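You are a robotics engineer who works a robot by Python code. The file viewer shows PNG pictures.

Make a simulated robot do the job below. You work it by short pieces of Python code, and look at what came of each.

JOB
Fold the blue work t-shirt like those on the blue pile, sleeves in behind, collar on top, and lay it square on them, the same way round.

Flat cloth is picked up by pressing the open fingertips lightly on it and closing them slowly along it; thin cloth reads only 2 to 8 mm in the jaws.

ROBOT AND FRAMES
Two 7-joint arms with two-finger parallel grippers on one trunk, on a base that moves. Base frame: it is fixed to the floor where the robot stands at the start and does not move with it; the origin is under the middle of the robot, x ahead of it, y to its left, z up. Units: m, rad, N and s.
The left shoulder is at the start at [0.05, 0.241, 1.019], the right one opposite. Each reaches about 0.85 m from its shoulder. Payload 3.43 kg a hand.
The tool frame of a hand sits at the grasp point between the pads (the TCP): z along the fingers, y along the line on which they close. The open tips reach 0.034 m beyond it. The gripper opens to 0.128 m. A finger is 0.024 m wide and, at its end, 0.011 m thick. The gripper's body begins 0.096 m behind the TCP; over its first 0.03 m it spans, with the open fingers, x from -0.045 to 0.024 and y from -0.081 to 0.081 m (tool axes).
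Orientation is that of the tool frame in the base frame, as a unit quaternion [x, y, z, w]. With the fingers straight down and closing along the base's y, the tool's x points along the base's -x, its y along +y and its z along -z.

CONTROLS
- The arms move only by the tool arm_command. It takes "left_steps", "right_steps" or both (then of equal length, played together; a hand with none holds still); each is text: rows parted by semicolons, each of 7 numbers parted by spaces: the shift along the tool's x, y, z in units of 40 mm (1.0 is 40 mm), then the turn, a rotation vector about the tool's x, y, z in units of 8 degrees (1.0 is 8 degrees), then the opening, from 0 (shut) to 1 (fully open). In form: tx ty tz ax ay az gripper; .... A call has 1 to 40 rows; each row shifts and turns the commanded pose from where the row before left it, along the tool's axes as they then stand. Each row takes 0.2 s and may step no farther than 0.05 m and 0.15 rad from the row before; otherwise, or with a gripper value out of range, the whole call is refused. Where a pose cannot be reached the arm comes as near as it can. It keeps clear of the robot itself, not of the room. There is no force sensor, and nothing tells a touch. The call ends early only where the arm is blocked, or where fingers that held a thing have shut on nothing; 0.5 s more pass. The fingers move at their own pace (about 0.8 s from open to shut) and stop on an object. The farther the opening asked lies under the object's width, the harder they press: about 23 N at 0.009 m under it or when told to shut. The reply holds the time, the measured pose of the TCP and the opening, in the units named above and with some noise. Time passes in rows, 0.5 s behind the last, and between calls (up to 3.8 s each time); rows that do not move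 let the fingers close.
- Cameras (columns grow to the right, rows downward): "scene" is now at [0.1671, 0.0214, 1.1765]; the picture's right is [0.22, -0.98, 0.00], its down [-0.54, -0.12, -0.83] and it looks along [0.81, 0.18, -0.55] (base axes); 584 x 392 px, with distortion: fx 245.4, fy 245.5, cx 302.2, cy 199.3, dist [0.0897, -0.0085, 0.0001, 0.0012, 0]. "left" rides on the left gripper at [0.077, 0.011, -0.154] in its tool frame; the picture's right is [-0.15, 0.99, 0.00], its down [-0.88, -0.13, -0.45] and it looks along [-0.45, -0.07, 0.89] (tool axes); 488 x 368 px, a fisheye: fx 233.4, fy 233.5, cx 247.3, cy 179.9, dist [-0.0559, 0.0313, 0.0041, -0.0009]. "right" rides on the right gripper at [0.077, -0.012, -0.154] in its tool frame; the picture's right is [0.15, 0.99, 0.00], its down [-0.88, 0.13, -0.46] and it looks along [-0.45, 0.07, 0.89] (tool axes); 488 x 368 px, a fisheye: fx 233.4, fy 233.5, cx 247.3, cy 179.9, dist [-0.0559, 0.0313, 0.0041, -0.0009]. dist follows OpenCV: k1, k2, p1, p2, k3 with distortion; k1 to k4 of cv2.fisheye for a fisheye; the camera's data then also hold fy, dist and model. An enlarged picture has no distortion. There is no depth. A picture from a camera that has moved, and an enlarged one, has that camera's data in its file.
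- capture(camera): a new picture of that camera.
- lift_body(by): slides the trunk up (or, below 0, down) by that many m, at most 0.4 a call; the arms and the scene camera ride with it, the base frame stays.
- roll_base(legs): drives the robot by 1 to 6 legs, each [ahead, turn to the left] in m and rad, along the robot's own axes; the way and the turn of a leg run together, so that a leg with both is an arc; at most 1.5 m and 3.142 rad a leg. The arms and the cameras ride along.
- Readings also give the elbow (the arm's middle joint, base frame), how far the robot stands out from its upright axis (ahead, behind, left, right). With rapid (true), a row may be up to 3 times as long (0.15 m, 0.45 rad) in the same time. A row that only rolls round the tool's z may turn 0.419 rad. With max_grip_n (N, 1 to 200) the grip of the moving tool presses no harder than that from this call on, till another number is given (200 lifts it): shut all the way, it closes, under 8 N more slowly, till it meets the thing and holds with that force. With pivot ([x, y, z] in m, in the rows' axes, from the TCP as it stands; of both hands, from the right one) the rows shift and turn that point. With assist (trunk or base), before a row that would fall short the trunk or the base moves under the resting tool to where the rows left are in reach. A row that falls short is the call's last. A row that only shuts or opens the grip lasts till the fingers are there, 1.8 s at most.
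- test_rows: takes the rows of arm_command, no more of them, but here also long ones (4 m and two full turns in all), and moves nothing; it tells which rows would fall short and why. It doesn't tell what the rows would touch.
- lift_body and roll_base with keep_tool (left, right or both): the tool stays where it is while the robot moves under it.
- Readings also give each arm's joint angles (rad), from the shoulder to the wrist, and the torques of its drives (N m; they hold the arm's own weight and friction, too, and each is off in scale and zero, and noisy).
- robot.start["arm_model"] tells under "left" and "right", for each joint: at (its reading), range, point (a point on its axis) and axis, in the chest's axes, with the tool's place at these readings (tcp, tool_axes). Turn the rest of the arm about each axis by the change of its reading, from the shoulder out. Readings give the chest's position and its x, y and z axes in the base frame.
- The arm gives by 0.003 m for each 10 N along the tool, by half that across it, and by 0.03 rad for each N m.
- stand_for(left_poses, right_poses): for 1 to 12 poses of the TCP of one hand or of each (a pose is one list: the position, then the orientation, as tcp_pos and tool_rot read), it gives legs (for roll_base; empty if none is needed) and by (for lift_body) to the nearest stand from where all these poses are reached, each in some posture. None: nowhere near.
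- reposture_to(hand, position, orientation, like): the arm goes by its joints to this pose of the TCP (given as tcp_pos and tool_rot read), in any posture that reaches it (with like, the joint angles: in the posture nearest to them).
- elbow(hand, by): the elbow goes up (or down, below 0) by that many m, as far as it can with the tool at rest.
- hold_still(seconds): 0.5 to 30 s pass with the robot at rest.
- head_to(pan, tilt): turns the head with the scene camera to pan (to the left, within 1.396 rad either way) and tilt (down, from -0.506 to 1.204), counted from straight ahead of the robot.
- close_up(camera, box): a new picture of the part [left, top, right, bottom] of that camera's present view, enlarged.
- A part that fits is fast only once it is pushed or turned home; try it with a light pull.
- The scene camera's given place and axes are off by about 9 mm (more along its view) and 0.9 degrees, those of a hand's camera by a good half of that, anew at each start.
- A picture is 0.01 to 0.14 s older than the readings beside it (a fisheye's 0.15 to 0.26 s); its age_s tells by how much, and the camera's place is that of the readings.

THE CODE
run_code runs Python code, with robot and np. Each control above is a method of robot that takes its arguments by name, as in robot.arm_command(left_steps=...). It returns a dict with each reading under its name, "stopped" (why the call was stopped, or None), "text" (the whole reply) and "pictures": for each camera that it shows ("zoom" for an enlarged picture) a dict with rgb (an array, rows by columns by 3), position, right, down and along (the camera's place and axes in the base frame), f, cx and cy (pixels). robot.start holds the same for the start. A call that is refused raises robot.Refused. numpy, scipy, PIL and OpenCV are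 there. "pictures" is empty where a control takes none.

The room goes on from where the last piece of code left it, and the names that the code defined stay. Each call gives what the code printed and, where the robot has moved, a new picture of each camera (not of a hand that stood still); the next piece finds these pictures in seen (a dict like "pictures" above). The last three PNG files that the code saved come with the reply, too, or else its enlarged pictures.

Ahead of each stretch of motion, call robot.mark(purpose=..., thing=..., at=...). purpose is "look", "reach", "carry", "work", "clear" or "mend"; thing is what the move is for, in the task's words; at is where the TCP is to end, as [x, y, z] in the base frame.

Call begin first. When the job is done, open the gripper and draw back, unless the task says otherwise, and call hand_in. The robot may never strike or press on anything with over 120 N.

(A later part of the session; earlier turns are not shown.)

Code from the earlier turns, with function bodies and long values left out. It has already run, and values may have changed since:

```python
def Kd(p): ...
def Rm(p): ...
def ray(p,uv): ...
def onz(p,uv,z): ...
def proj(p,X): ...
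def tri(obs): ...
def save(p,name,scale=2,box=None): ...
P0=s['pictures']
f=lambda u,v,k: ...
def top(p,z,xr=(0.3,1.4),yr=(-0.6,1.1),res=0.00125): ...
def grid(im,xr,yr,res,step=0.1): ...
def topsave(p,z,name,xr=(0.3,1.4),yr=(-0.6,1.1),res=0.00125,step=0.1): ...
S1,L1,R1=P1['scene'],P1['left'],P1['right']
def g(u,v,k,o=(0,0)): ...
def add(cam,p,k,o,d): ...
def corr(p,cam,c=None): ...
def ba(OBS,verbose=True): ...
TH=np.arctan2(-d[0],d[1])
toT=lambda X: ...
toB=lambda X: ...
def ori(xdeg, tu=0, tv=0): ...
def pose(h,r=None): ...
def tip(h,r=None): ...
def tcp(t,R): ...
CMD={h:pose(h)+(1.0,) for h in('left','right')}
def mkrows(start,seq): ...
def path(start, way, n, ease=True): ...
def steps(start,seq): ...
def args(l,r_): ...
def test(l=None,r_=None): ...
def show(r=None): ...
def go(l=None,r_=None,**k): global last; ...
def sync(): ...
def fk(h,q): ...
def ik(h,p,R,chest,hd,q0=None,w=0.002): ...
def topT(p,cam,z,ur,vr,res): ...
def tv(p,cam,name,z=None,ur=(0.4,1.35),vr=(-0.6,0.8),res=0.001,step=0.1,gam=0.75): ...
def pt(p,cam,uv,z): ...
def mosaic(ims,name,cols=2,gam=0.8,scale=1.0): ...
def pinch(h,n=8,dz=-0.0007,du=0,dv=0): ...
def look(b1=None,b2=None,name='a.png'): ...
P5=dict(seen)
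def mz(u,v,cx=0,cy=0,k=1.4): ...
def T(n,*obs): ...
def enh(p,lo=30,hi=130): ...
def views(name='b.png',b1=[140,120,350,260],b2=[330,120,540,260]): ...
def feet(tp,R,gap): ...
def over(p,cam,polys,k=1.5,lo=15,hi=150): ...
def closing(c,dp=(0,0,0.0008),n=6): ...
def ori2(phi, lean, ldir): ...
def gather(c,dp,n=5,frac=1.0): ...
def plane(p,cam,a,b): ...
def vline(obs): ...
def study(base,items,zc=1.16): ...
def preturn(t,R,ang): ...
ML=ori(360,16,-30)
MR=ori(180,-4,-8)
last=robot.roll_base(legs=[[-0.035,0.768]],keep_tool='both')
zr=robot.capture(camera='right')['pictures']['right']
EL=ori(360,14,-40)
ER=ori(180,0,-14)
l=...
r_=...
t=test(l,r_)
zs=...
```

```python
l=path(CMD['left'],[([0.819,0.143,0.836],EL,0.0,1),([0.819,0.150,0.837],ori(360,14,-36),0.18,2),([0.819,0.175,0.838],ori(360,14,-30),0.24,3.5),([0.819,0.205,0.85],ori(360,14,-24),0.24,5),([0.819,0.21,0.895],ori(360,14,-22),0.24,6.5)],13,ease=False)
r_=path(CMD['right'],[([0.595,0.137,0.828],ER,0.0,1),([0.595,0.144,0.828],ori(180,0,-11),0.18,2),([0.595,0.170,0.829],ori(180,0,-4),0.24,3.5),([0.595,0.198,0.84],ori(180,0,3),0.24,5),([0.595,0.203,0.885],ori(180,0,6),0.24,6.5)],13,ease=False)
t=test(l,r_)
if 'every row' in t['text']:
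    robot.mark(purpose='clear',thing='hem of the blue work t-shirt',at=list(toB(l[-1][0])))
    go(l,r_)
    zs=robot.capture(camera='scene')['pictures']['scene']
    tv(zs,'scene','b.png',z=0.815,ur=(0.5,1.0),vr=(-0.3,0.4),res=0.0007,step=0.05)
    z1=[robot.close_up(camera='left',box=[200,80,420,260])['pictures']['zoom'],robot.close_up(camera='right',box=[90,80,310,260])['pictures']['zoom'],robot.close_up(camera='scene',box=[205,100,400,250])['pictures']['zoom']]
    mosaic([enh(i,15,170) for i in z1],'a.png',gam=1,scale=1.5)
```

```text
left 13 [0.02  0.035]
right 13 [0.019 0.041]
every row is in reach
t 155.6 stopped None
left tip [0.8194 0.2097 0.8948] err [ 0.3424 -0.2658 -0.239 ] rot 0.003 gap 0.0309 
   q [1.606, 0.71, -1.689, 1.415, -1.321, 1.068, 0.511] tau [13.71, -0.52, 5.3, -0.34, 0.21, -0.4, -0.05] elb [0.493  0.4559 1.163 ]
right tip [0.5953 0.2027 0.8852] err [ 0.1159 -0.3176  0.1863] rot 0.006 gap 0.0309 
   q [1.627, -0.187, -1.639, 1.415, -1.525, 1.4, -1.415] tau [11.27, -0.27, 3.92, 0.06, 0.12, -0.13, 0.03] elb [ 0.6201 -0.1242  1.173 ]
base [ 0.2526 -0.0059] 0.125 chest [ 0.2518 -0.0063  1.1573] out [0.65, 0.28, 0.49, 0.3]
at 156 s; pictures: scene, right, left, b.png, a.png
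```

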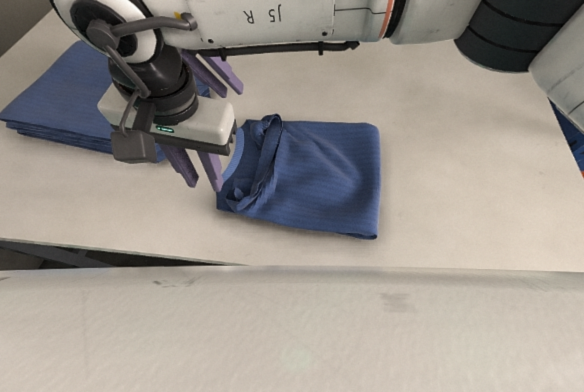

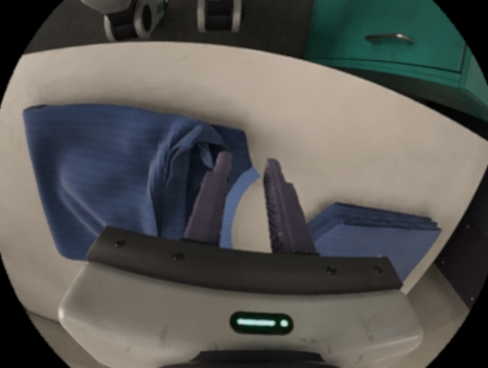

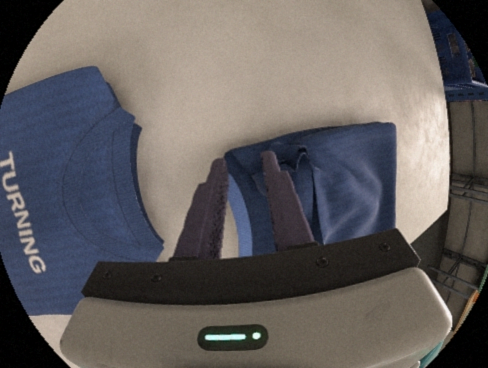

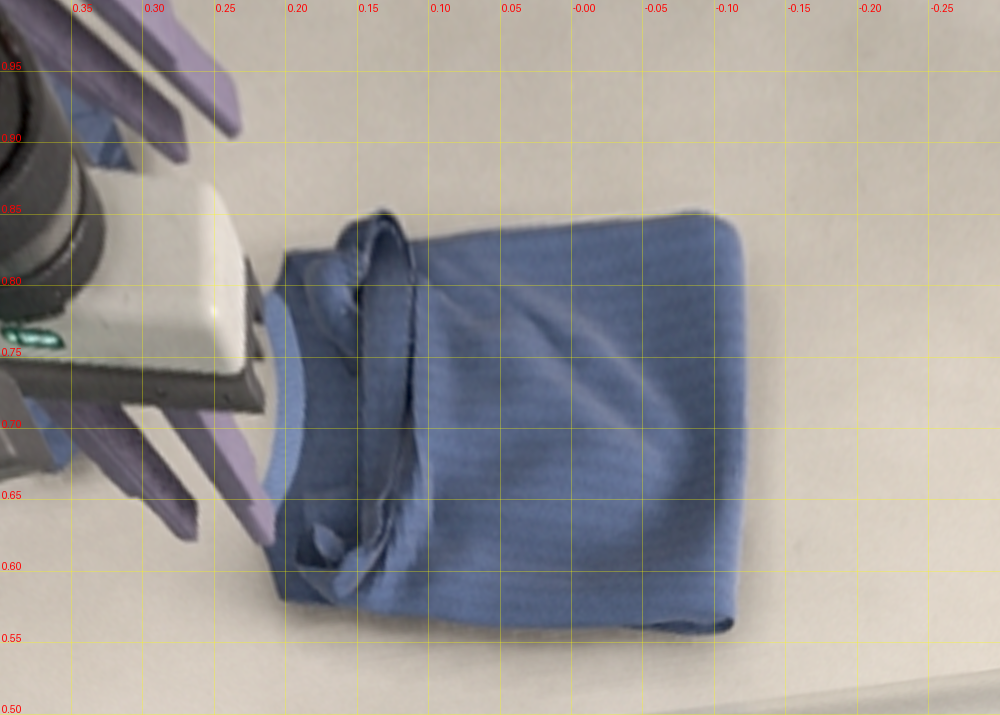

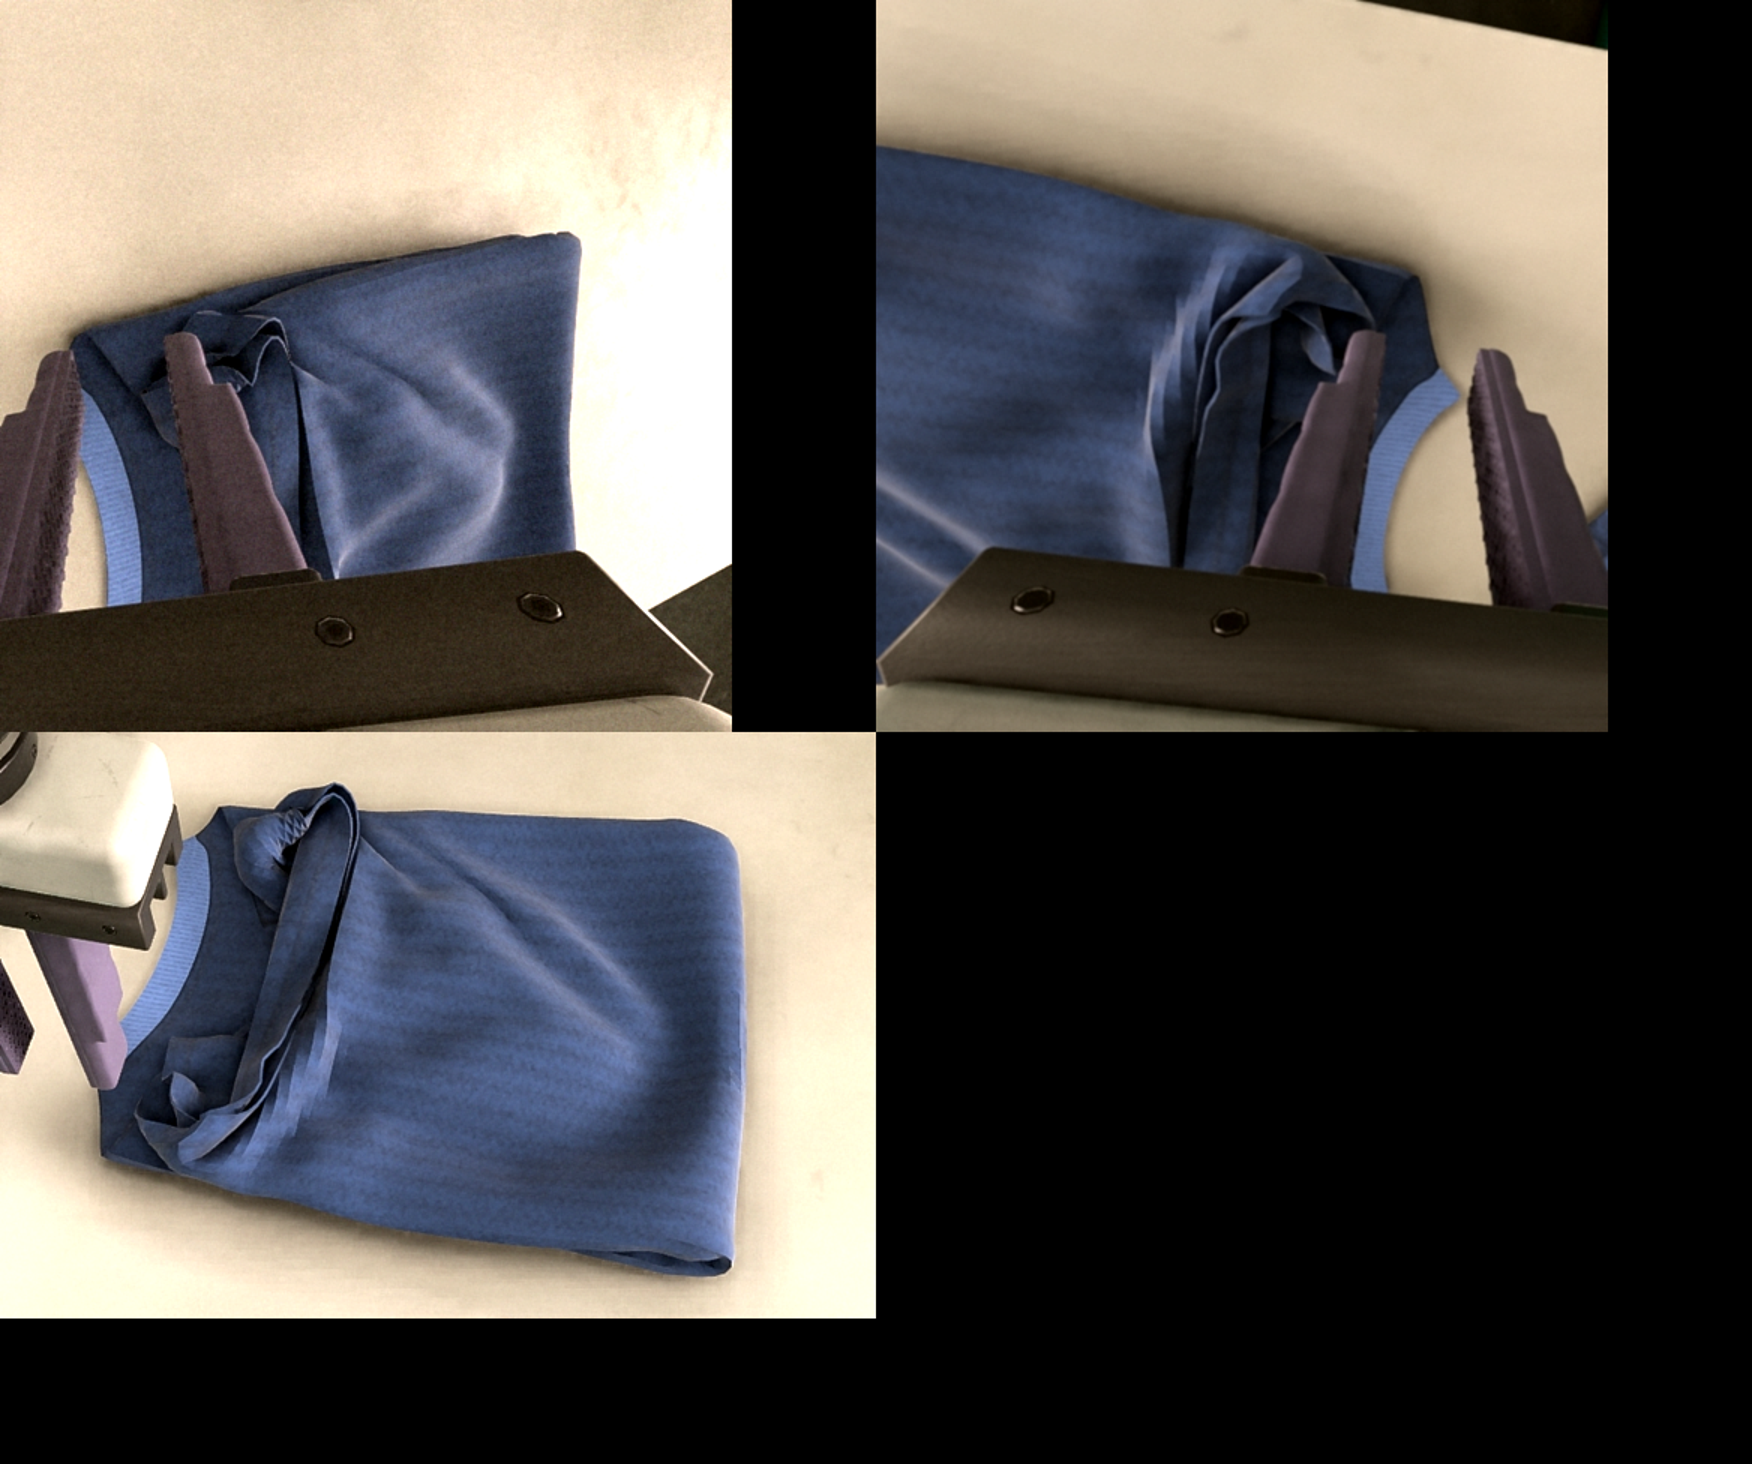

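```python
cl,cr,cs=corr(z1[0],'left'),corr(z1[1],'right'),corr(z1[2],'scene');k=1.5
T('rim far top',(cl,g(280,318,k)),(cs,g(345,787-732,k)))
T('rim cross',(cl,g(300,366,k)),(cs,g(362,838-732,k)))
T('rim near kink',(cr,g(1220-876,404,k)),(cs,g(268,1047-732,k)))
T('rim near end',(cr,g(1297-876,258,k)),(cs,g(185,1160-732,k)))
T('nose far',(cl,g(578,240,k)),(cs,g(735,850-732,k)))
T('wrinkle end',(cl,g(505,470,k)),(cs,g(635,1045-732,k)))
T('far shoulder',(cl,g(75,333,k)),(cs,g(220,808-732,k)))
T('near shoulder',(cr,g(1418-876,274,k)),(cs,g(102,1156-732,k)))
zn=robot.close_up(camera='scene',box=[310,180,410,250])['pictures']['zoom']
zm=robot.close_up(camera='right',box=[10,85,110,185])['pictures']['zoom']
mosaic([enh(zn,15,170),enh(zm,15,170)],'a.png',gam=1,scale=1.5)
```

```text
rim far top [0.8171 0.1153 0.8493] [0.0017 0.0017]
rim cross [0.7891 0.101  0.8391] [0.0019 0.0019]
rim near kink [0.6423 0.1271 0.8375] [0.0003 0.0003]
rim near end [0.5764 0.1551 0.8321] [0.0001 0.0001]
nose far [ 0.8172 -0.1155  0.831 ] [0.0012 0.0012]
wrinkle end [ 0.6792 -0.0621  0.8194] [0.0012 0.0012]
far shoulder [0.8292 0.2025 0.8073] [0.0003 0.0003]
near shoulder [0.5843 0.2077 0.8047] [0.0001 0.0001]
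at 156 s; pictures: a.png
```

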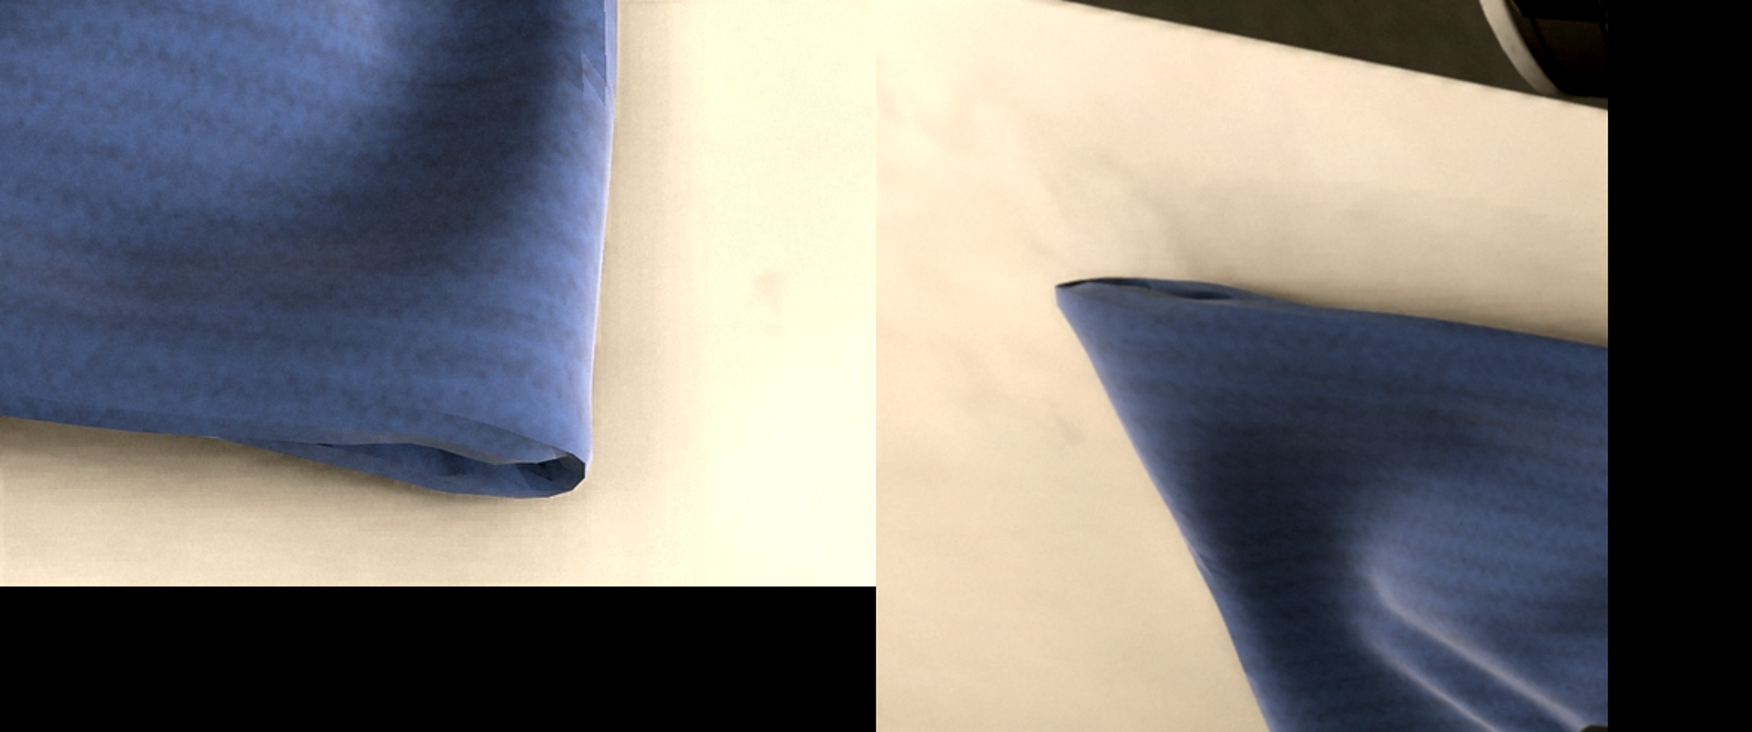

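```python
P9=dict(seen)
Lp=robot.capture(camera='left')['pictures']['left']
ur,vr=(0.62,1.04),(0.25,0.72)
ims=[]
for p,cam in[(Lp,'left'),(zs_prev if 'zs_prev' in globals() else P5['scene'],'scene'),(S1,'scene'),(P0['left'],'left')]:
    im=topT(p,cam,0.853,ur,vr,0.0006);ims.append(np.asarray(grid(enh(im,10,190),ur,vr,0.0006,0.05)))
mosaic(ims,'a.png',gam=1)
# height of the print by matching two views
ur2,vr2=(0.74,0.92),(0.43,0.52)
for z in np.arange(0.843,0.866,0.003):
    A=topT(Lp,'left',z,ur2,vr2,0.001)[...,0].astype(float);B=topT(P5['scene'],'scene',z,ur2,vr2,0.001)[...,0].astype(float);C=topT(P0['left'],'left',z,ur2,vr2,0.001)[...,0].astype(float)
    print(round(z,3),round(np.corrcoef(A.ravel(),B.ravel())[0,1],3),round(np.corrcoef(A.ravel(),C.ravel())[0,1],3))
```

```text
0.843 0.504 0.633
0.846 0.533 0.653
0.849 0.572 0.689
0.852 0.697 0.757
0.855 0.821 0.751
0.858 0.745 0.672
0.861 0.609 0.649
0.864 0.583 0.649
at 156 s; pictures: a.png
```

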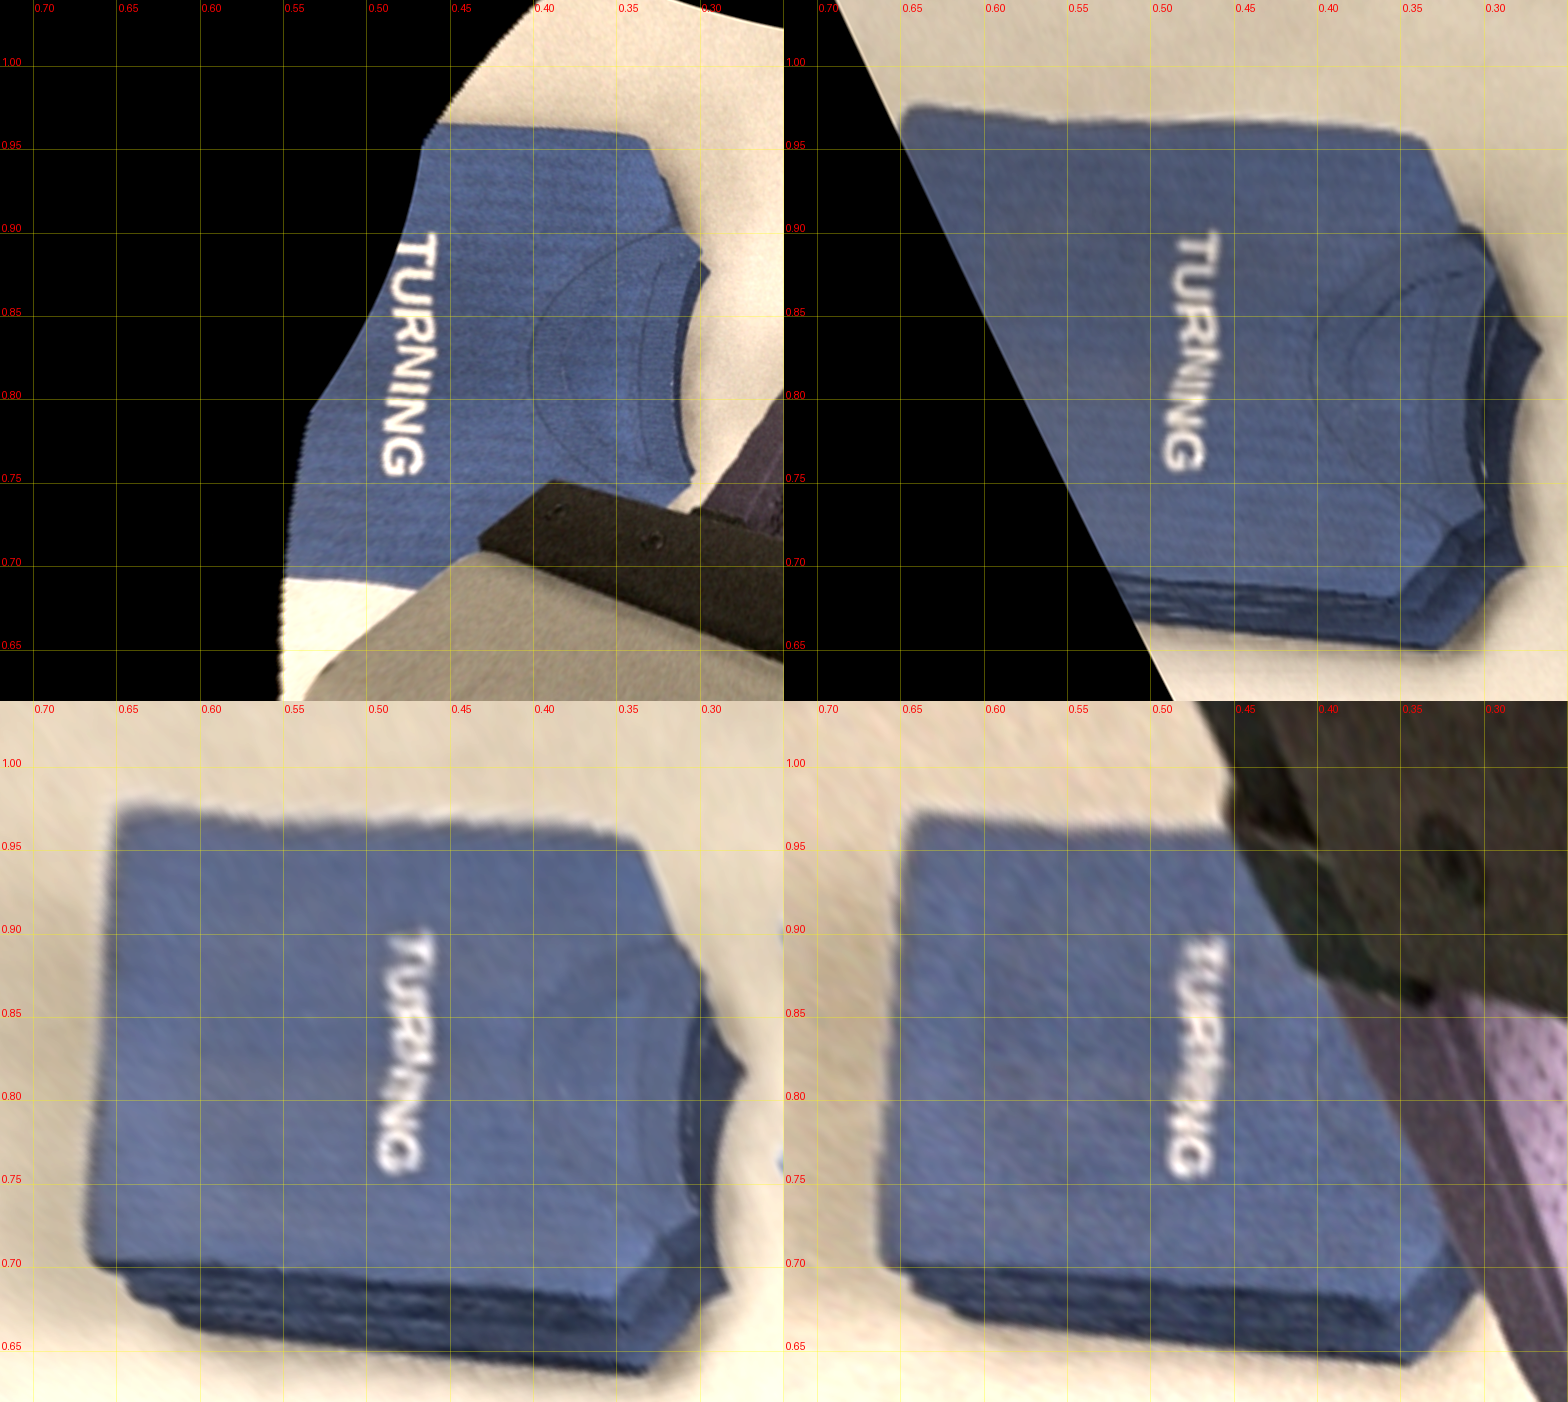

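```python
BL=ori(360,4,-22);BR=ori(180,8,0)
l=path(CMD['left'],[([0.795,0.115,0.892],ori(360,8,-22),0.2,1),([0.787,0.062,0.868],BL,0.2,2),([0.787,0.068,0.843],BL,0.2,2.7),([0.787,0.115,0.838],BL,0.2,3.9),([0.787,0.142,0.829],BL,0.2,4.7),([0.787,0.145,0.820],BL,0.2,5.3)],19)
r_=path(CMD['right'],[([0.622,0.125,0.88],ori(180,6,2),0.2,1),([0.635,0.072,0.858],BR,0.2,2),([0.635,0.080,0.831],BR,0.2,2.7),([0.635,0.125,0.827],BR,0.2,3.9),([0.635,0.152,0.820],BR,0.2,4.7),([0.635,0.155,0.812],BR,0.2,5.3)],19)
l2=path(l[-1],[([0.79,0.15,0.865],BL,0.25),([0.80,0.17,0.90],BL,0.25)],6)
r2=path(r_[-1],[([0.635,0.155,0.86],BR,0.25),([0.635,0.10,0.895],ori(170,8,0),0.25)],6)
t=test(l+l2,r_+r2)
if 'every row' in t['text']:
    robot.mark(purpose='work',thing='flatten the hem of the blue work t-shirt',at=list(toB(l[-1][0])))
    go(l+l2,r_+r2)
    z1=[robot.close_up(camera='left',box=[200,60,420,260])['pictures']['zoom'],robot.close_up(camera='right',box=[120,80,380,260])['pictures']['zoom'],robot.close_up(camera='scene',box=[205,100,400,250])['pictures']['zoom']]
    mosaic([enh(i,15,170) for i in z1],'a.png',gam=1,scale=1.4)
```

```text
left 25 [0.03  0.032]
right 25 [0.025 0.069]
every row is in reach
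t 161.2 stopped None
left tip [0.8003 0.1697 0.8999] err [ 0.2749 -0.2124 -0.1434] rot 0.004 gap 0.0313 
   q [1.616, 0.567, -1.669, 1.29, -1.22, 1.241, 0.538] tau [14.54, -0.48, 5.47, 0.27, 0.28, -0.32, -0.02] elb [0.5212 0.422  1.166 ]
right tip [0.6353 0.1002 0.8954] err [0.1226 0.2522 0.3309] rot 0.008 gap 0.033 
   q [1.705, 0.049, -1.677, 1.709, -1.593, 1.484, -1.185] tau [11.73, 0.26, 3.82, -0.35, 0.02, 0.06, 0.06] elb [ 0.6367 -0.1953  1.195 ]
base [ 0.2526 -0.0059] 0.125 chest [ 0.2517 -0.0063  1.1558] out [0.66, 0.28, 0.46, 0.3]
at 161 s; pictures: scene, right, left, a.png
```

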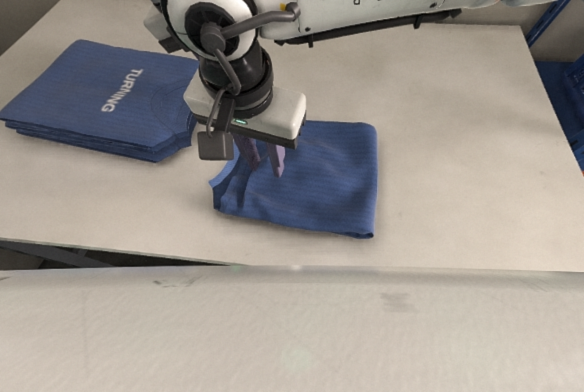

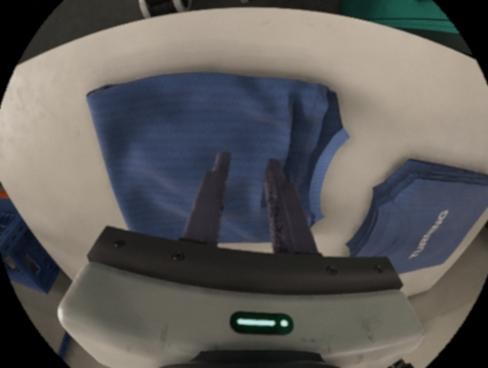

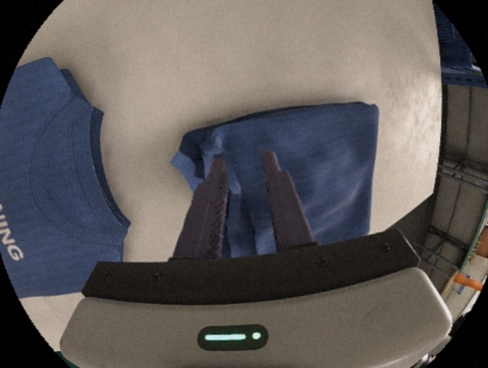

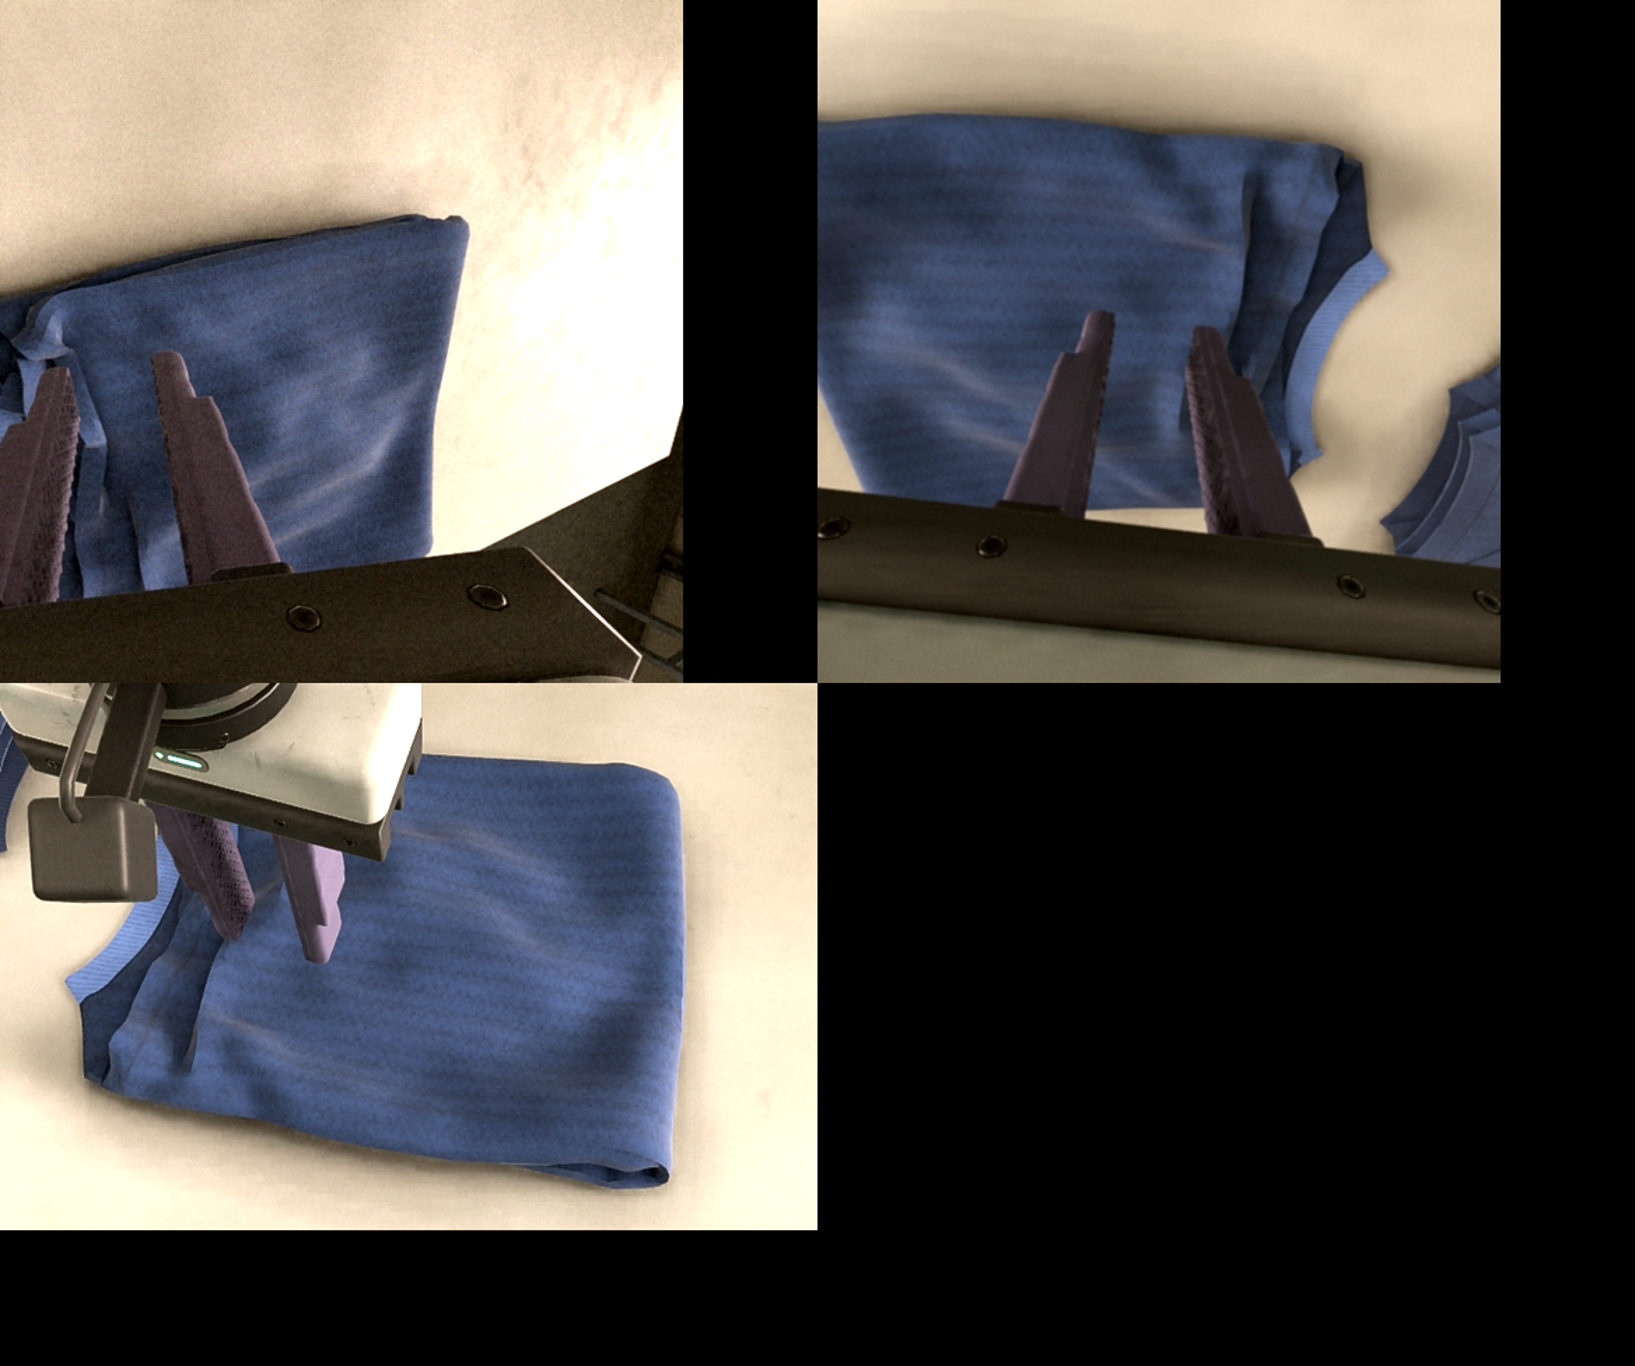

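```python
def segd(A,B):
    a=np.concatenate([np.linspace(A[i],A[i+1],12) for i in range(len(A)-1)]);b=np.concatenate([np.linspace(B[i],B[i+1],12) for i in range(len(B)-1)])
    return np.linalg.norm(a[:,None]-b[None],axis=2).min()
def st2(base,L_,R_,zc=1.157):
    ch=np.array([base[0],base[1],zc]);hd=np.radians(base[2]);C=[]
    for h,(t,R) in(('left',L_),('right',R_)):
        best=None
        for j7 in(-2,0,2):
            q,e,pts=ik(h,tcp(t,R),R,ch,hd,np.array([1.6,0.7,-1.7,1.5,-1.3,1.1,j7]))
            if best is None or e<best[1]-1e-4: best=(q,e,pts)
        q,e,pts=best;C.append([pts[1],pts[3],pts[5],np.array(t)])
        print('  ',h,'err %.3f'%e,np.round(q,2),'elb',np.round(pts[3],2),'wr',np.round(pts[5],2))
    print(base,'arm distance %.3f'%segd(*C))
st2((0.252,-0.006,-15),([0.605,-0.095,0.812],ori(180,14,10)),([0.785,-0.10,0.815],ori(0,18,20)))
B=(0.31,0.235,32)
st2(B,([0.73,0.36,1.24],ori(177,22,5)),([0.91,0.35,1.24],ori(-3,24,15)))
st2(B,([0.735,0.50,1.05],ori(177,20,-5)),([0.915,0.49,1.05],ori(-3,26,12)))
st2(B,([0.745,0.637,0.885],ori(177,20,-12)),([0.925,0.627,0.885],ori(-3,27,18)))
st2((0.32,0.24,38),([0.745,0.637,0.885],ori(177,20,-12)),([0.925,0.627,0.885],ori(-3,27,14)))
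tv(seen['scene'],'scene','a.png',z=0.818,ur=(0.5,0.9),vr=(-0.2,0.3),res=0.0005,step=0.05)
tv(seen['left'],'left','b.png',z=0.818,ur=(0.5,0.9),vr=(-0.2,0.3),res=0.0005,step=0.05)
```

```text
left err 0.000 [ 1.68 -0.01 -1.95  1.82 -1.68  1.45 -1.04] elb [0.65 0.11 1.18] wr [ 0.54 -0.14  1.07]
   right err 0.000 [ 1.36  0.34 -1.6   1.47 -1.78  0.99  0.89] elb [ 0.5  -0.41  1.09] wr [ 0.7  -0.19  1.06]
(0.252, -0.006, -15) arm distance 0.153
   left err 0.000 [ 2.36 -0.1  -1.44  1.11 -1.19  1.7  -2.43] elb [0.43 0.54 1.38] wr [0.63 0.34 1.49]
   right err 0.000 [ 2.34  0.6  -1.71  1.32 -1.36  1.65  1.32] elb [0.73 0.02 1.34] wr [0.8  0.28 1.48]
(0.31, 0.235, 32) arm distance 0.166
   left err 0.000 [ 1.95  0.4  -1.59  1.64 -1.37  1.35 -2.49] elb [0.4  0.7  1.26] wr [0.64 0.52 1.3 ]
   right err 0.000 [ 1.97  0.32 -1.79  1.29 -1.62  1.36  1.59] elb [0.76 0.14 1.27] wr [0.8  0.44 1.29]
(0.31, 0.235, 32) arm distance 0.160
   left err 0.000 [ 2.06  0.39 -2.49  1.44 -0.64  0.67  2.97] elb [0.39 0.7  1.28] wr [0.65 0.69 1.13]
   right err 0.000 [ 1.6  -0.11 -1.89  0.67 -1.73  1.    1.53] elb [0.71 0.26 1.16] wr [0.8  0.55 1.11]
(0.31, 0.235, 32) arm distance 0.163
   left err 0.000 [ 2.    0.29 -2.39  1.36 -0.67  0.72  2.97] elb [0.38 0.69 1.27] wr [0.65 0.69 1.13]
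   right err 0.000 [ 1.63  0.06 -1.87  0.89 -1.82  1.12  1.67] elb [0.75 0.27 1.17] wr [0.8  0.56 1.12]
(0.32, 0.24, 38) arm distance 0.162
at 161 s; pictures: a.png, b.png
```

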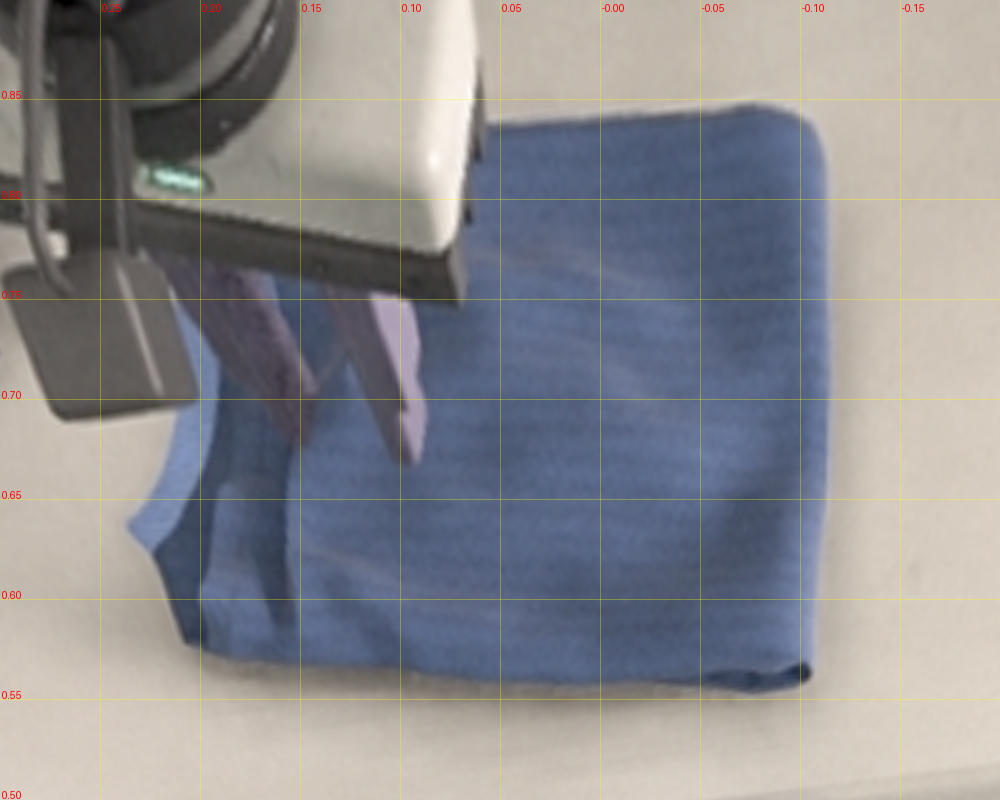

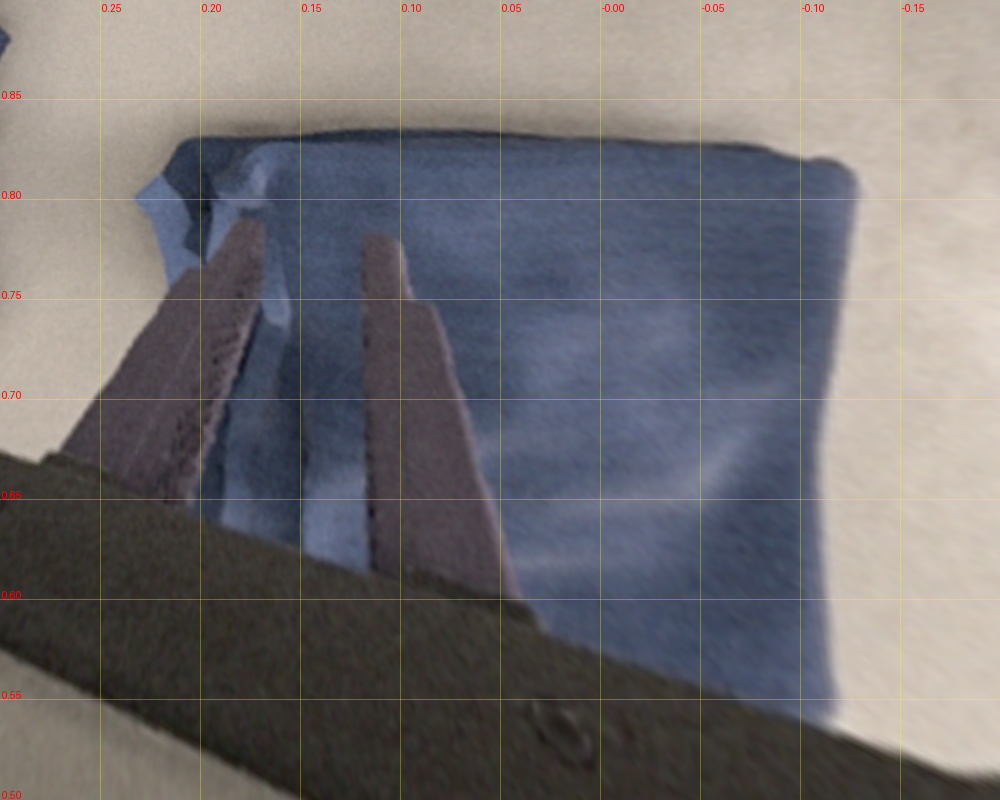

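```python
for base in[(0.31,0.235,32),(0.32,0.24,38)]:
  for tu,tv_ in[(20,-12),(20,0),(20,6),(14,0)]:
    R=ori(177,tu,tv_);q,e,pts=ik('left',tcp([0.745,0.637,0.885],R),R,np.array([base[0],base[1],1.157]),np.radians(base[2]),np.array([1.6,0.5,-1.7,1.5,-1.3,1.1,-2.5]))
    print(base,tu,tv_,round(e,4),np.round(q,2),np.round(pts[3],2))
c0=toT(last['chest position'])[:2];hd0=last['robot x, y, heading'][2]-TH
ANG=np.radians(-13)-hd0;print('turn',ANG)
NL=ori(180,14,10);NR=ori(0,18,18)
tl,Rl=preturn([0.607,-0.095,0.885],NL,ANG);print(tl)
l=path(CMD['left'],[([0.80,0.19,0.915],ori(335,6,-18),0.27,1),([0.75,0.17,0.915],ori(285,10,-6),0.28,2.6),([0.68,0.10,0.90],ori(240,10,6),0.3,4),(tl,Rl,0.3,5.3)],24)
r_=path(CMD['right'],[([0.65,-0.01,0.905],ori(140,8,4),0.27,1),([0.71,-0.10,0.905],ori(85,10,10),0.28,2.6),([0.77,-0.115,0.895],ori(40,14,15),0.3,4),([0.783,-0.108,0.878],NR,0.3,5.3)],24)
t=test(l,r_)
```

```text
(0.31, 0.235, 32) 20 -12 0.0002 [ 1.51  0.63 -1.55  1.44 -1.5   1.16 -2.97] [0.36 0.75 1.14]
(0.31, 0.235, 32) 20 0 0.0 [ 1.7   0.57 -1.82  1.56 -1.61  1.08 -2.73] [0.37 0.74 1.19]
(0.31, 0.235, 32) 20 6 0.0 [ 1.74  0.53 -1.86  1.61 -1.71  1.11 -2.61] [0.38 0.73 1.2 ]
(0.31, 0.235, 32) 14 0 0.0 [ 1.71  0.49 -1.82  1.43 -1.52  1.18 -2.81] [0.4  0.72 1.19]
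(0.32, 0.24, 38) 20 -12 0.0059 [ 1.45  0.49 -1.46  1.39 -1.57  1.22 -2.97] [0.35 0.73 1.13]
(0.32, 0.24, 38) 20 0 0.0 [ 1.69  0.43 -1.81  1.49 -1.58  1.07 -2.77] [0.37 0.73 1.19]
(0.32, 0.24, 38) 20 6 0.0 [ 1.73  0.39 -1.85  1.54 -1.69  1.1  -2.65] [0.38 0.72 1.2 ]
(0.32, 0.24, 38) 14 0 0.0 [ 1.7   0.34 -1.8   1.35 -1.49  1.18 -2.85] [0.39 0.71 1.19]
turn -0.35173961387597485
[np.float64(0.6158104554597821), np.float64(0.03283240535391071), 0.885]
left 24 [0.02 0.14]
right 24 [0.029 0.144]
every row is in reach
at 161 s; pictures: scene
```

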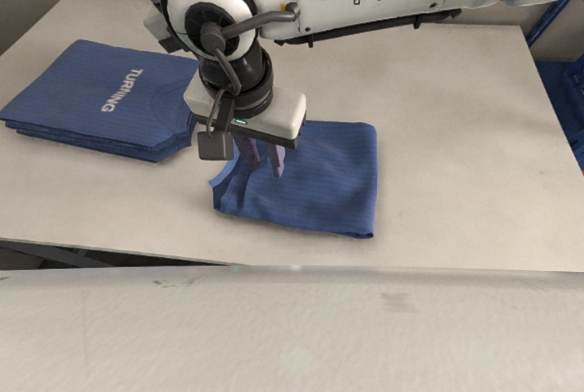

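```python
robot.mark(purpose='reach',thing='fold edge of the folded blue work t-shirt',at=list(toB(r_[-1][0])))
go(l,r_)
if not last['stopped']:
    last=robot.roll_base(legs=[[0.0,float(ANG)]],keep_tool='right')
    sync();show();print(last['text'][:300] if last['stopped'] else '')
```

```text
t 166.5 stopped None
left tip [0.6157 0.0322 0.8848] err [-0.2705 -0.5215 -0.1786] rot 0.004 gap 0.0374 
   q [1.801, -0.005, -1.806, 1.826, -1.552, 1.55, -1.112] tau [10.9, 1.77, 4.71, -0.58, -0.13, 0.2, -0.14] elb [0.5744 0.2567 1.223 ]
right tip [ 0.7831 -0.1078  0.8783] err [0.191  0.1974 0.3008] rot 0.003 gap 0.0389 
   q [1.499, 0.948, -1.597, 1.953, -1.805, 1.094, 1.176] tau [10.88, 0.71, 3.87, 0.39, -0.02, -0.5, 0.05] elb [ 0.5567 -0.4521  1.142 ]
base [ 0.2526 -0.0059] 0.125 chest [ 0.2517 -0.0065  1.1571] out [0.54, 0.28, 0.29, 0.54]
t 170.0 stopped None
left tip [ 0.608  -0.0917  0.8841] err [0. 0. 0.] rot 0.0 gap 0.0374 
   q [1.796, -0.005, -1.81, 1.824, -1.555, 1.548, -1.115] tau [11.35, 1.84, 4.75, -0.44, -0.14, 0.26, -0.01] elb [0.6439 0.1334 1.223 ]
right tip [ 0.7841 -0.1027  0.8786] err [0. 0. 0.] rot 0.0 gap 0.0389 
   q [1.499, 0.408, -1.588, 1.571, -1.714, 1.087, 0.962] tau [13.42, -0.48, 4.22, 0.66, 0.02, -0.44, 0.1] elb [ 0.512  -0.4173  1.138 ]
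base [ 0.2523 -0.0088] -0.216 chest [ 0.2517 -0.0063  1.1586] out [0.59, 0.28, 0.29, 0.4]
at 170 s; pictures: scene, right, left
```

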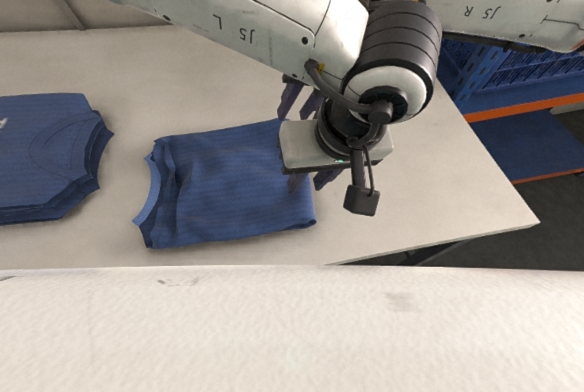

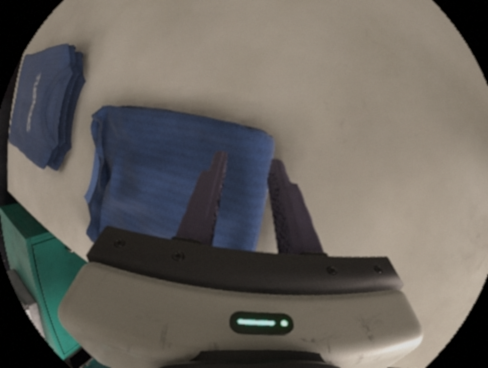

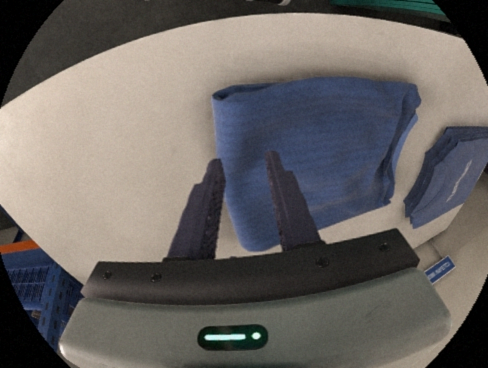

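```python
P10=dict(seen)
ur,vr=(0.52,0.88),(-0.18,0.27)
ims=[np.asarray(grid(enh(topT(P10[c],c,0.817,ur,vr,0.0006),10,190),ur,vr,0.0006,0.05)) for c in('left','right','scene')]
za=robot.close_up(camera='left',box=[180,70,330,220])['pictures']['zoom']
ims.append(enh(za,10,170))
mosaic(ims,'a.png',gam=1)
```

```text
at 170 s; pictures: a.png
```

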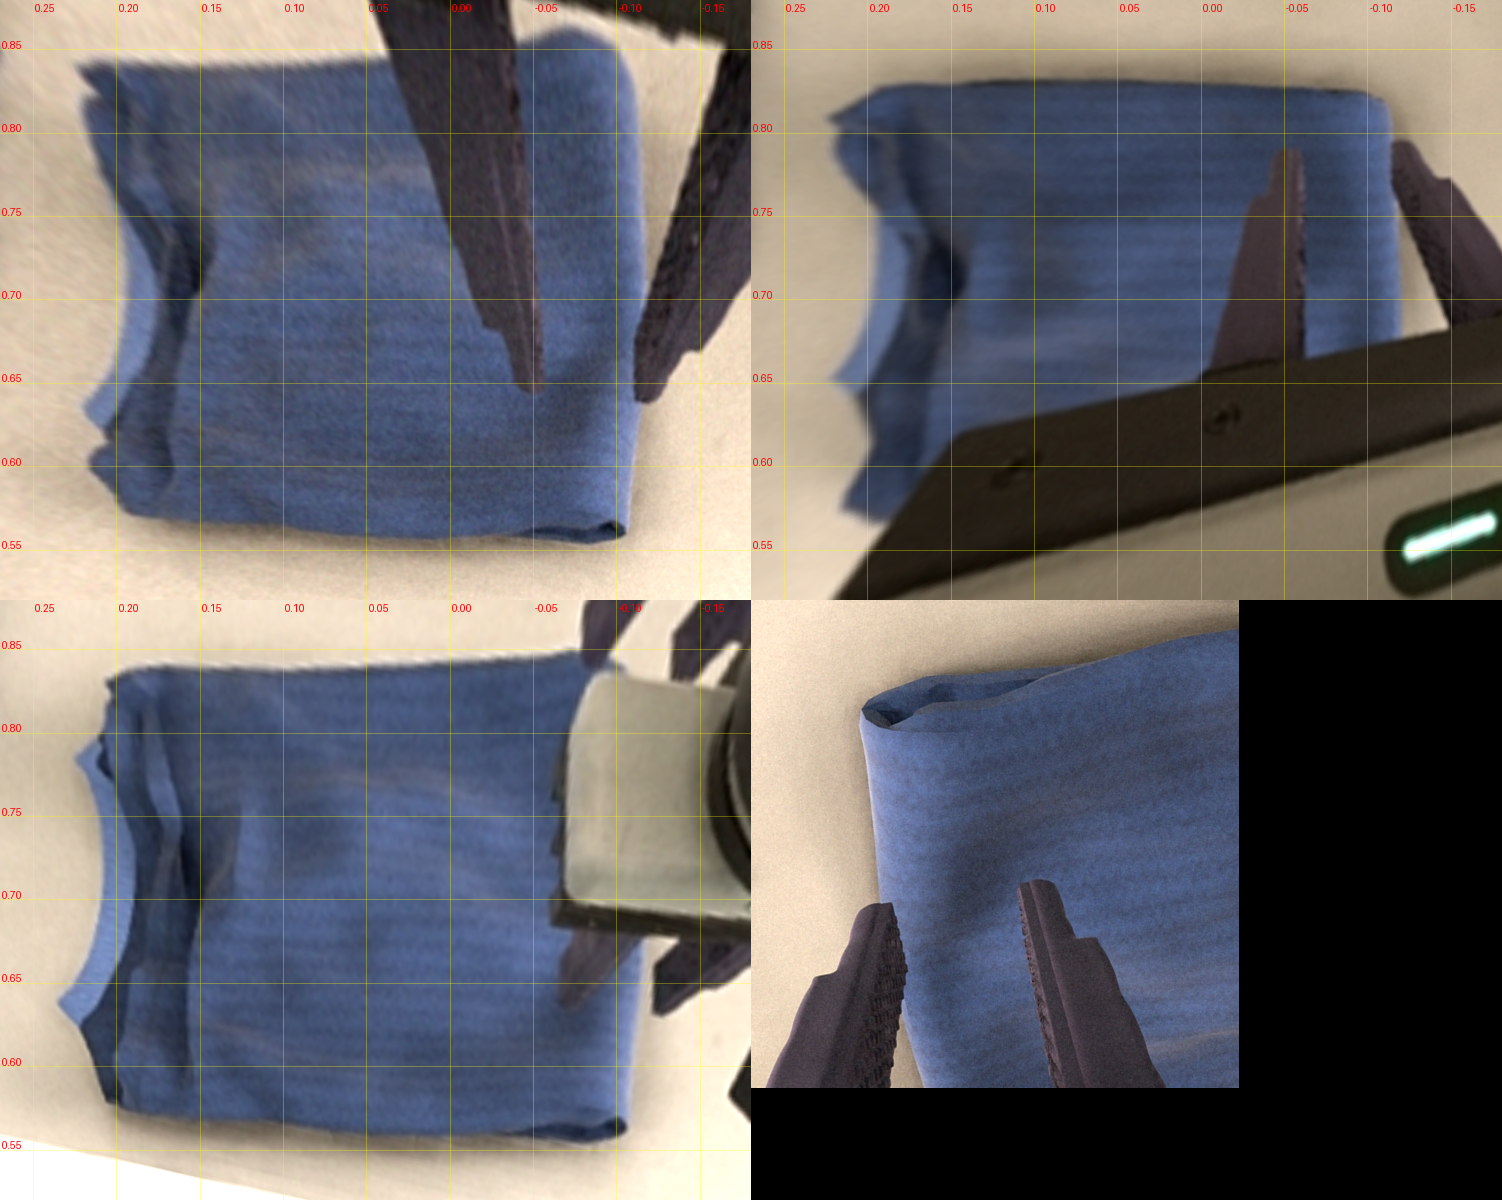

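```python
ps=robot.capture(camera='scene')['pictures']['scene']
pl_=robot.capture(camera='left')['pictures']['left'];pr_=robot.capture(camera='right')['pictures']['right']
mosaic([enh(ps,10,200),enh(pl_,10,200),enh(pr_,10,200)],'a.png',scale=1.5,gam=1)
tv(ps,'scene','b.png',z=0.82,ur=(0.45,1.05),vr=(-0.3,0.75))
views('c.png',b1=[140,120,350,260],b2=[300,120,510,260])
show()
```

```text
t 170.0 stopped None
left tip [ 0.608  -0.0917  0.8841] err [0. 0. 0.] rot 0.0 gap 0.0374 
   q [1.796, -0.005, -1.81, 1.824, -1.555, 1.548, -1.115] tau [11.35, 1.84, 4.75, -0.44, -0.14, 0.26, -0.01] elb [0.6439 0.1334 1.223 ]
right tip [ 0.7841 -0.1027  0.8786] err [0. 0. 0.] rot 0.0 gap 0.0389 
   q [1.499, 0.408, -1.588, 1.571, -1.714, 1.087, 0.962] tau [13.42, -0.48, 4.22, 0.66, 0.02, -0.44, 0.1] elb [ 0.512  -0.4173  1.138 ]
base [ 0.2523 -0.0088] -0.216 chest [ 0.2517 -0.0063  1.1586] out [0.59, 0.28, 0.29, 0.4]
at 170 s; pictures: a.png, b.png, c.png
```

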